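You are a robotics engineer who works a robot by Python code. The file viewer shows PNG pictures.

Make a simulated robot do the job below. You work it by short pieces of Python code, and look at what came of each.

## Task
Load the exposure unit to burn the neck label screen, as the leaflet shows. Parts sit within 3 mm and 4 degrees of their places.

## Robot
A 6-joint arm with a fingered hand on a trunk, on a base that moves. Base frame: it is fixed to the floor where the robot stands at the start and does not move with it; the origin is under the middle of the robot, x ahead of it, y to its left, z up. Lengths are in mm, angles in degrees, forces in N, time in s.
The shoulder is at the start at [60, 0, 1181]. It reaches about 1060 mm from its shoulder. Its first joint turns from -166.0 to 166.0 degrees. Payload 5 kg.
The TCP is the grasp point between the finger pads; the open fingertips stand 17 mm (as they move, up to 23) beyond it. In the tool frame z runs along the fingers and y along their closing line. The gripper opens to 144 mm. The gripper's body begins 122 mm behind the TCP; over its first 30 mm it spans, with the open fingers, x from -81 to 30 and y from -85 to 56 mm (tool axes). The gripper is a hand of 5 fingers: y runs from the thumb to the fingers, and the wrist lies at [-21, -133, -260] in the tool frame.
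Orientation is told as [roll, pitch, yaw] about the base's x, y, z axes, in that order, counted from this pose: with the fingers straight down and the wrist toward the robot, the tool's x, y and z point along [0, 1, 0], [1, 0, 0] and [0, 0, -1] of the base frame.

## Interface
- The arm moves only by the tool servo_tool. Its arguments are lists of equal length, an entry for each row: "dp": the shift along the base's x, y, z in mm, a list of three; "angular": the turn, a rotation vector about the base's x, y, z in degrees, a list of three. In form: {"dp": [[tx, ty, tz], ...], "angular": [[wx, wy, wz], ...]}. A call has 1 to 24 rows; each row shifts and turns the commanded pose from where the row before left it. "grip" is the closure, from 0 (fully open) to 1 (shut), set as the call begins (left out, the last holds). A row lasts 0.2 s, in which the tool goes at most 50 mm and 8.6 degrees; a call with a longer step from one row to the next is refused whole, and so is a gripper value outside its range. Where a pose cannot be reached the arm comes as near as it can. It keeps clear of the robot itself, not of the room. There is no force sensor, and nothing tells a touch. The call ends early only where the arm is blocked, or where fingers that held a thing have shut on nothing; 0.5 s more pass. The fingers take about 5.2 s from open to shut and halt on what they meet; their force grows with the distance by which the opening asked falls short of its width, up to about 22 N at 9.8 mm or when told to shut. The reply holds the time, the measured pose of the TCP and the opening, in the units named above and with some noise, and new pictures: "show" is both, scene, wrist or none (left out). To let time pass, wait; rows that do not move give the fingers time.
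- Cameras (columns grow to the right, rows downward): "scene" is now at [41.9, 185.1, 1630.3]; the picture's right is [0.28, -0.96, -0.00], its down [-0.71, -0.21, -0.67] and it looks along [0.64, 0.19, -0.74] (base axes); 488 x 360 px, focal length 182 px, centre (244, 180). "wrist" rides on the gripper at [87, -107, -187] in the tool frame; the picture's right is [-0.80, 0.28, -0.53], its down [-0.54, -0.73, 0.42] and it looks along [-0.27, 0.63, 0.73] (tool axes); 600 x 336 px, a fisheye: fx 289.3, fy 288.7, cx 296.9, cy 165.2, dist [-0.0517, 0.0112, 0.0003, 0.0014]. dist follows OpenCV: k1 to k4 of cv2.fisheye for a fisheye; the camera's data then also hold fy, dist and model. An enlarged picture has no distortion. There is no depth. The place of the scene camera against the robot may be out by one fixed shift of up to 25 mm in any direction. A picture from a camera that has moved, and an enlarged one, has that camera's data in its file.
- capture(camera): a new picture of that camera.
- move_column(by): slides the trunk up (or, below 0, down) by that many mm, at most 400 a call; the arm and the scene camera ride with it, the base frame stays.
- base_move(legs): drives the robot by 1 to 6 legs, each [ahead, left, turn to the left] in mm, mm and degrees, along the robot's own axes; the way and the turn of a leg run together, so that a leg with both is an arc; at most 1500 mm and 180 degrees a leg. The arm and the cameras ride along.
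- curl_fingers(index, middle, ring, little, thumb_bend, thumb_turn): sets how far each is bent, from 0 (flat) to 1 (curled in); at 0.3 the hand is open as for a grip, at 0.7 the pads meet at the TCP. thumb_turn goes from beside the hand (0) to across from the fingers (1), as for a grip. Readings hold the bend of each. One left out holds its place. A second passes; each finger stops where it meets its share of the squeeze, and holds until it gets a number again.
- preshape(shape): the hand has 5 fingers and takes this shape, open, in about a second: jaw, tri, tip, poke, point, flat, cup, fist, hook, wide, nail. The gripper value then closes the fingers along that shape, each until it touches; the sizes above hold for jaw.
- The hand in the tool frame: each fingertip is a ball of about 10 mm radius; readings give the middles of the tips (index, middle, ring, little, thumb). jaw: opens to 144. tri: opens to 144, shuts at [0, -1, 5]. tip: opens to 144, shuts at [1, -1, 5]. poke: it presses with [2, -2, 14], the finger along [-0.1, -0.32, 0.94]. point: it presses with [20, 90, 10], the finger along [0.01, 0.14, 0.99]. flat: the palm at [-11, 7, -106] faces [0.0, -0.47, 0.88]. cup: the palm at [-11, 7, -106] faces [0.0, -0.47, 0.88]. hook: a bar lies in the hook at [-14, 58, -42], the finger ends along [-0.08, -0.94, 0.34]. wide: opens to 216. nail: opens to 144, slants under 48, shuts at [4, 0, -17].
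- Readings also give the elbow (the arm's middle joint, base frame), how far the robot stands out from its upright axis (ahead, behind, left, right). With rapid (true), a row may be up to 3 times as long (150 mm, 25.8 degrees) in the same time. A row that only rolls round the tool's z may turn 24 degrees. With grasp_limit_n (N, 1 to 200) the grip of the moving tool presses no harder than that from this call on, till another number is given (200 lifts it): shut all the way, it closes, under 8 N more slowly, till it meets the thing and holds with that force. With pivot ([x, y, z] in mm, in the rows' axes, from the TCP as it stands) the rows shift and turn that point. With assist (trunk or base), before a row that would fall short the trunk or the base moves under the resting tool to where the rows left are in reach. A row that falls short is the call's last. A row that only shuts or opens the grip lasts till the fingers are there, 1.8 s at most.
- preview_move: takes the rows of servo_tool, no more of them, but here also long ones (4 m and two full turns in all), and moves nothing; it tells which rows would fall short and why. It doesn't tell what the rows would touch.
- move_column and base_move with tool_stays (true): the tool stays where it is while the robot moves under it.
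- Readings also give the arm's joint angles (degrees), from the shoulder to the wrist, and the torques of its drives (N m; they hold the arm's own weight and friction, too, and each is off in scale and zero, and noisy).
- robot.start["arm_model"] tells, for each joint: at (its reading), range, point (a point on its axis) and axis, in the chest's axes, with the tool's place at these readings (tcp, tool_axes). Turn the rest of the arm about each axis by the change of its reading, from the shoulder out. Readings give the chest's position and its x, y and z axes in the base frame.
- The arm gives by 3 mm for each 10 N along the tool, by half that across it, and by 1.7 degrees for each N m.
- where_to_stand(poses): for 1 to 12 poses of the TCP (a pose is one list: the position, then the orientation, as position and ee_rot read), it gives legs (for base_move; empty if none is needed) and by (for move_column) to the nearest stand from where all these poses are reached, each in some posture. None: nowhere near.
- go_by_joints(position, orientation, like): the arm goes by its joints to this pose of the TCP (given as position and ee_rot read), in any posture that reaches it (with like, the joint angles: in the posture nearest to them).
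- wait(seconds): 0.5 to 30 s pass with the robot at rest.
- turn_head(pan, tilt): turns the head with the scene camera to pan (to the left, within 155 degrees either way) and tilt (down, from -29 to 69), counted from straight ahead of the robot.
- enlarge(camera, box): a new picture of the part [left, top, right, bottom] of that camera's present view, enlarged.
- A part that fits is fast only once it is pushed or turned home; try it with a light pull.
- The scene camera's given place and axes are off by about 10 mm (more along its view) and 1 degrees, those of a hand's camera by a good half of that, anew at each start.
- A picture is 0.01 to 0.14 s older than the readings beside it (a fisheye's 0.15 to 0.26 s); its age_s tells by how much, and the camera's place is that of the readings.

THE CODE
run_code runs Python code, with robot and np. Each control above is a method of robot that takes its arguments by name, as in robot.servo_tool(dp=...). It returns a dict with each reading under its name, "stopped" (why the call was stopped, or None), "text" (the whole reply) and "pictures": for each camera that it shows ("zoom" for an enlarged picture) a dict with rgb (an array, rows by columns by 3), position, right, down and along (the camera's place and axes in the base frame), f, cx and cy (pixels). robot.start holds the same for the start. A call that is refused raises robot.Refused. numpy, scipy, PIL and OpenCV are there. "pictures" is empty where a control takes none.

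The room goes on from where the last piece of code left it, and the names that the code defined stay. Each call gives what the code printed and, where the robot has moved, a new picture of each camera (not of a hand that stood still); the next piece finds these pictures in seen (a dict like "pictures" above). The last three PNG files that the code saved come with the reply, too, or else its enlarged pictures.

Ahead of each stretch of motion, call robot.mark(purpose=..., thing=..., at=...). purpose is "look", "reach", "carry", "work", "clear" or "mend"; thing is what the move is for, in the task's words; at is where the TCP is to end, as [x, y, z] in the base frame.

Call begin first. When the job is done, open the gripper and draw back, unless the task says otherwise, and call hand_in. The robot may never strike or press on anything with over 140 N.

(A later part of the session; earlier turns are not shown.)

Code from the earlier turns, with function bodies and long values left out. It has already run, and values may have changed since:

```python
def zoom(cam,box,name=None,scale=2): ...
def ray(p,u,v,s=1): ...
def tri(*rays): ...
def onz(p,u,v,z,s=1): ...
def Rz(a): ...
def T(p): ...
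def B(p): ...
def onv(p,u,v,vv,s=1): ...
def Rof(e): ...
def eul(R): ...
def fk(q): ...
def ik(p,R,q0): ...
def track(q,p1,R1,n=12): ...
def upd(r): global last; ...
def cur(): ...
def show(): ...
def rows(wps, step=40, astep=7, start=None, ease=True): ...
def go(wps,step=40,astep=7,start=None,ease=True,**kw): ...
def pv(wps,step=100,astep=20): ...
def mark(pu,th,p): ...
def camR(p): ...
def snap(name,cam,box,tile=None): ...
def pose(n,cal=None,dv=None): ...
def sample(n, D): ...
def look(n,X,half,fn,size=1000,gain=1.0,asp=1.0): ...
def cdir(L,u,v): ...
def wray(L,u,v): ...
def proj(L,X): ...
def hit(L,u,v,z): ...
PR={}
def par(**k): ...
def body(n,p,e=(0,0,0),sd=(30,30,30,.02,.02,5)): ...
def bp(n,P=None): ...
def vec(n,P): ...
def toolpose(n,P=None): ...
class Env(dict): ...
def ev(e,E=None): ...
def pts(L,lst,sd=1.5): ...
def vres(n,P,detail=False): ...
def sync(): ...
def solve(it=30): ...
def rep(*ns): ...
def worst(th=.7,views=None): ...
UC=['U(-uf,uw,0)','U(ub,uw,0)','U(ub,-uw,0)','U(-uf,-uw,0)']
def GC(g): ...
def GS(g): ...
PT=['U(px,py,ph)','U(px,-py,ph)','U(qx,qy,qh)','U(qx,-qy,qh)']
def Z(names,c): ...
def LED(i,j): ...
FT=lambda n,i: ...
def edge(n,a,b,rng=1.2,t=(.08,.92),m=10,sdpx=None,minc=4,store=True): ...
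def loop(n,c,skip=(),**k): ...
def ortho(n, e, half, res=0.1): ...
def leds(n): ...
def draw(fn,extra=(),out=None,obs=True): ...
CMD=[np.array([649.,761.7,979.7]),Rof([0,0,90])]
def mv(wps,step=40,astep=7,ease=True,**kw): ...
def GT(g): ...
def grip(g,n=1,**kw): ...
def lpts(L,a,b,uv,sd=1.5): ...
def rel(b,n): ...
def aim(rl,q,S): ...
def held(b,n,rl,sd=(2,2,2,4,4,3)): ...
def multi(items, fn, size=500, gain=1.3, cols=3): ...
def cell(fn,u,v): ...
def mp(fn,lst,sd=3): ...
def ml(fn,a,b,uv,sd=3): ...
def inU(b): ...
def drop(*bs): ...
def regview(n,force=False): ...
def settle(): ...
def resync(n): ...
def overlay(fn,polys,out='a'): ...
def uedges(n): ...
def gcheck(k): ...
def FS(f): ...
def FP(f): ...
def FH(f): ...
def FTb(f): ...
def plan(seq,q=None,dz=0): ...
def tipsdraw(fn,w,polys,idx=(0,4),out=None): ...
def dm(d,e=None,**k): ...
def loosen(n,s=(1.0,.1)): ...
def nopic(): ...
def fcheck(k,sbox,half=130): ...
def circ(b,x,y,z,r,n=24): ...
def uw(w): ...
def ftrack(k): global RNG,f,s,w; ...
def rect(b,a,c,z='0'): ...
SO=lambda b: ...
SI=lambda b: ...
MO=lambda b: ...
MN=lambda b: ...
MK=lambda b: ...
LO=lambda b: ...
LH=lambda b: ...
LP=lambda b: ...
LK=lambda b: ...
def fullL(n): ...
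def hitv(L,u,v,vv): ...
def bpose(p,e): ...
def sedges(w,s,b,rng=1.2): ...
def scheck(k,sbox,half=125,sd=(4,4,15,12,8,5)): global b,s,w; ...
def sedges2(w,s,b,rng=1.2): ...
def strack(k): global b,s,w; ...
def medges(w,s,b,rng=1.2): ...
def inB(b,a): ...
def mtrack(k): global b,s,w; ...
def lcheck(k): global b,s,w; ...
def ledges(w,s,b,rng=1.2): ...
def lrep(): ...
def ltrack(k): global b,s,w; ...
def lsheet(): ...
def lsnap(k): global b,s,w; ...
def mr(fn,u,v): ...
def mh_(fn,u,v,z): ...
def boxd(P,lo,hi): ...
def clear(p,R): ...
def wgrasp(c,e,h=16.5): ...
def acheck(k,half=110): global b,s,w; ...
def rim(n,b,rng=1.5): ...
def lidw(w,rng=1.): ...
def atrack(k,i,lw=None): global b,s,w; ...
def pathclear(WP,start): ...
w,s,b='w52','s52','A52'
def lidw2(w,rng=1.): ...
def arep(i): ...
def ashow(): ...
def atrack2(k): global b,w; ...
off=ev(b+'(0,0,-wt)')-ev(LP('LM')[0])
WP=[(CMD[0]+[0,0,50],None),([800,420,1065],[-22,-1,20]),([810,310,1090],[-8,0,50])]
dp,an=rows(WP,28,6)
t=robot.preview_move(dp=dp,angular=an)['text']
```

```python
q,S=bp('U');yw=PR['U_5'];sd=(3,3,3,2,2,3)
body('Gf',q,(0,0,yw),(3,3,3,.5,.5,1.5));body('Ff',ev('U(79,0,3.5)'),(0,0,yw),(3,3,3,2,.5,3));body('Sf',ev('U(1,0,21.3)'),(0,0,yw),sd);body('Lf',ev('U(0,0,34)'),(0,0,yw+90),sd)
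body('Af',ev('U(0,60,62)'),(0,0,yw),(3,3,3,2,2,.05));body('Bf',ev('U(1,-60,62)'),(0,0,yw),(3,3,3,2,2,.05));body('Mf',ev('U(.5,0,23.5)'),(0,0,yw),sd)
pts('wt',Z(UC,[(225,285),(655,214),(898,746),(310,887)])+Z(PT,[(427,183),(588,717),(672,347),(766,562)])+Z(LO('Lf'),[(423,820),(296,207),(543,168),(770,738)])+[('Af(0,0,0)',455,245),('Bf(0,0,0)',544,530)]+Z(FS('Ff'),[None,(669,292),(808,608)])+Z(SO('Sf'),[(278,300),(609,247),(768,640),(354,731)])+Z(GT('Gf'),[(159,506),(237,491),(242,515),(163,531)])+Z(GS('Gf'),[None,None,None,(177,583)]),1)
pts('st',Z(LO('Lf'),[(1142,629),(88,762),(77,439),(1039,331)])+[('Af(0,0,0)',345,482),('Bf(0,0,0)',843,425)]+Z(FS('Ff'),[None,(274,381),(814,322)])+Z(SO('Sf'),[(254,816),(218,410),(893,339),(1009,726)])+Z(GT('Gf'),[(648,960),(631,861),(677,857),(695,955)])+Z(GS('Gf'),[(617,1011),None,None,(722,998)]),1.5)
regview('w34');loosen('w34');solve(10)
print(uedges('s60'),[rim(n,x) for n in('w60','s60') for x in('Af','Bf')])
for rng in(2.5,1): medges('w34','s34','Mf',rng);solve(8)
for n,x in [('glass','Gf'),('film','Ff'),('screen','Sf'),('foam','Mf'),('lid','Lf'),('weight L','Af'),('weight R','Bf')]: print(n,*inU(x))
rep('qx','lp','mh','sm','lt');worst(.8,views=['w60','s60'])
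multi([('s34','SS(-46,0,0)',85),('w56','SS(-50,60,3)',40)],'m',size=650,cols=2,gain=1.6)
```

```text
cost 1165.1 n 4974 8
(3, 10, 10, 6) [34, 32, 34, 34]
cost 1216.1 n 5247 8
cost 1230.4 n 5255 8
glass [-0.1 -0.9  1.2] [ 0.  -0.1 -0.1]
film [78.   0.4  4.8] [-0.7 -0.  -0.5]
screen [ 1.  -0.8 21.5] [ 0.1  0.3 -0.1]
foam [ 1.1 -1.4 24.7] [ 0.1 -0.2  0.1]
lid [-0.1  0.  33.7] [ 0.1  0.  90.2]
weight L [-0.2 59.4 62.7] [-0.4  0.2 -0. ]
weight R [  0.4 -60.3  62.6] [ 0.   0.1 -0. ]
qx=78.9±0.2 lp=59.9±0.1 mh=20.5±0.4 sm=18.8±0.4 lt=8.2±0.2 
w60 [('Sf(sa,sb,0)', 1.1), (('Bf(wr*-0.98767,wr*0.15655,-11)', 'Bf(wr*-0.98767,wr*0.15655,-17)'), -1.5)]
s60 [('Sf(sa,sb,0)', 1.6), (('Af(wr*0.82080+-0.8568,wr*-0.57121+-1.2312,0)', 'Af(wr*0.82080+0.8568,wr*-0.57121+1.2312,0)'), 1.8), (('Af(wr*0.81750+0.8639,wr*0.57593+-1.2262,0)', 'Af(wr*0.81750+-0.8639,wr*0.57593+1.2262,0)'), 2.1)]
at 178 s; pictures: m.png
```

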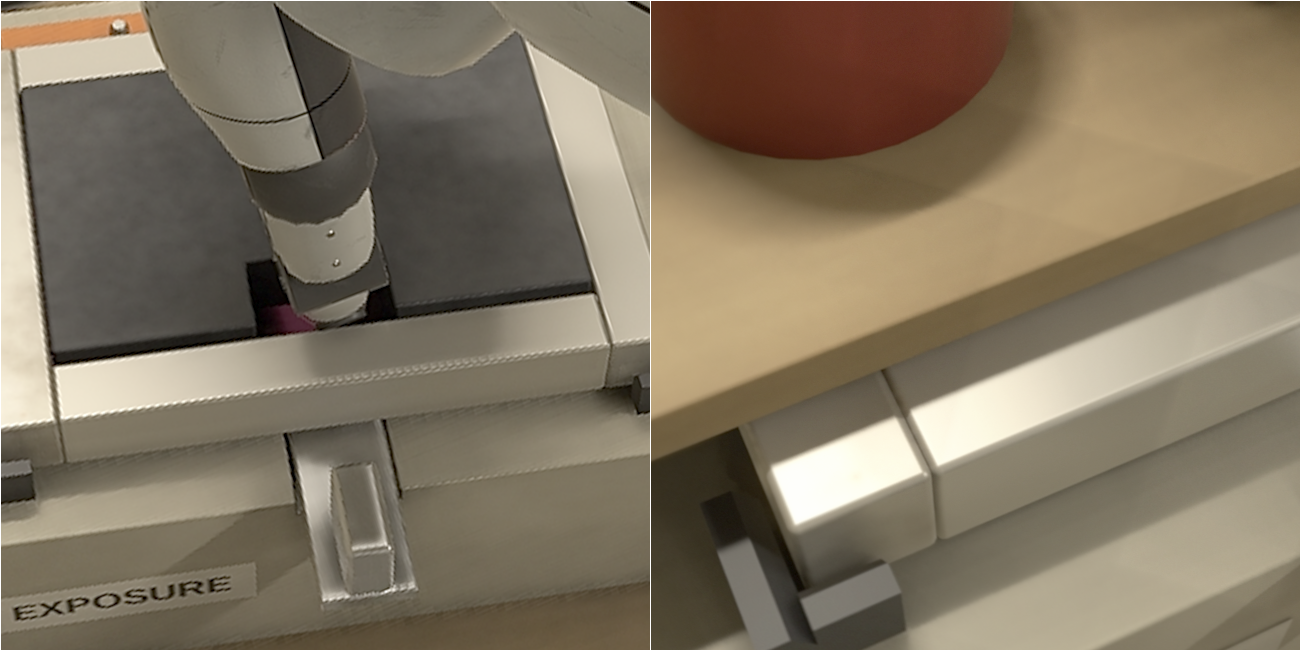

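Request:
hand_in()

```text
Handed in.
```

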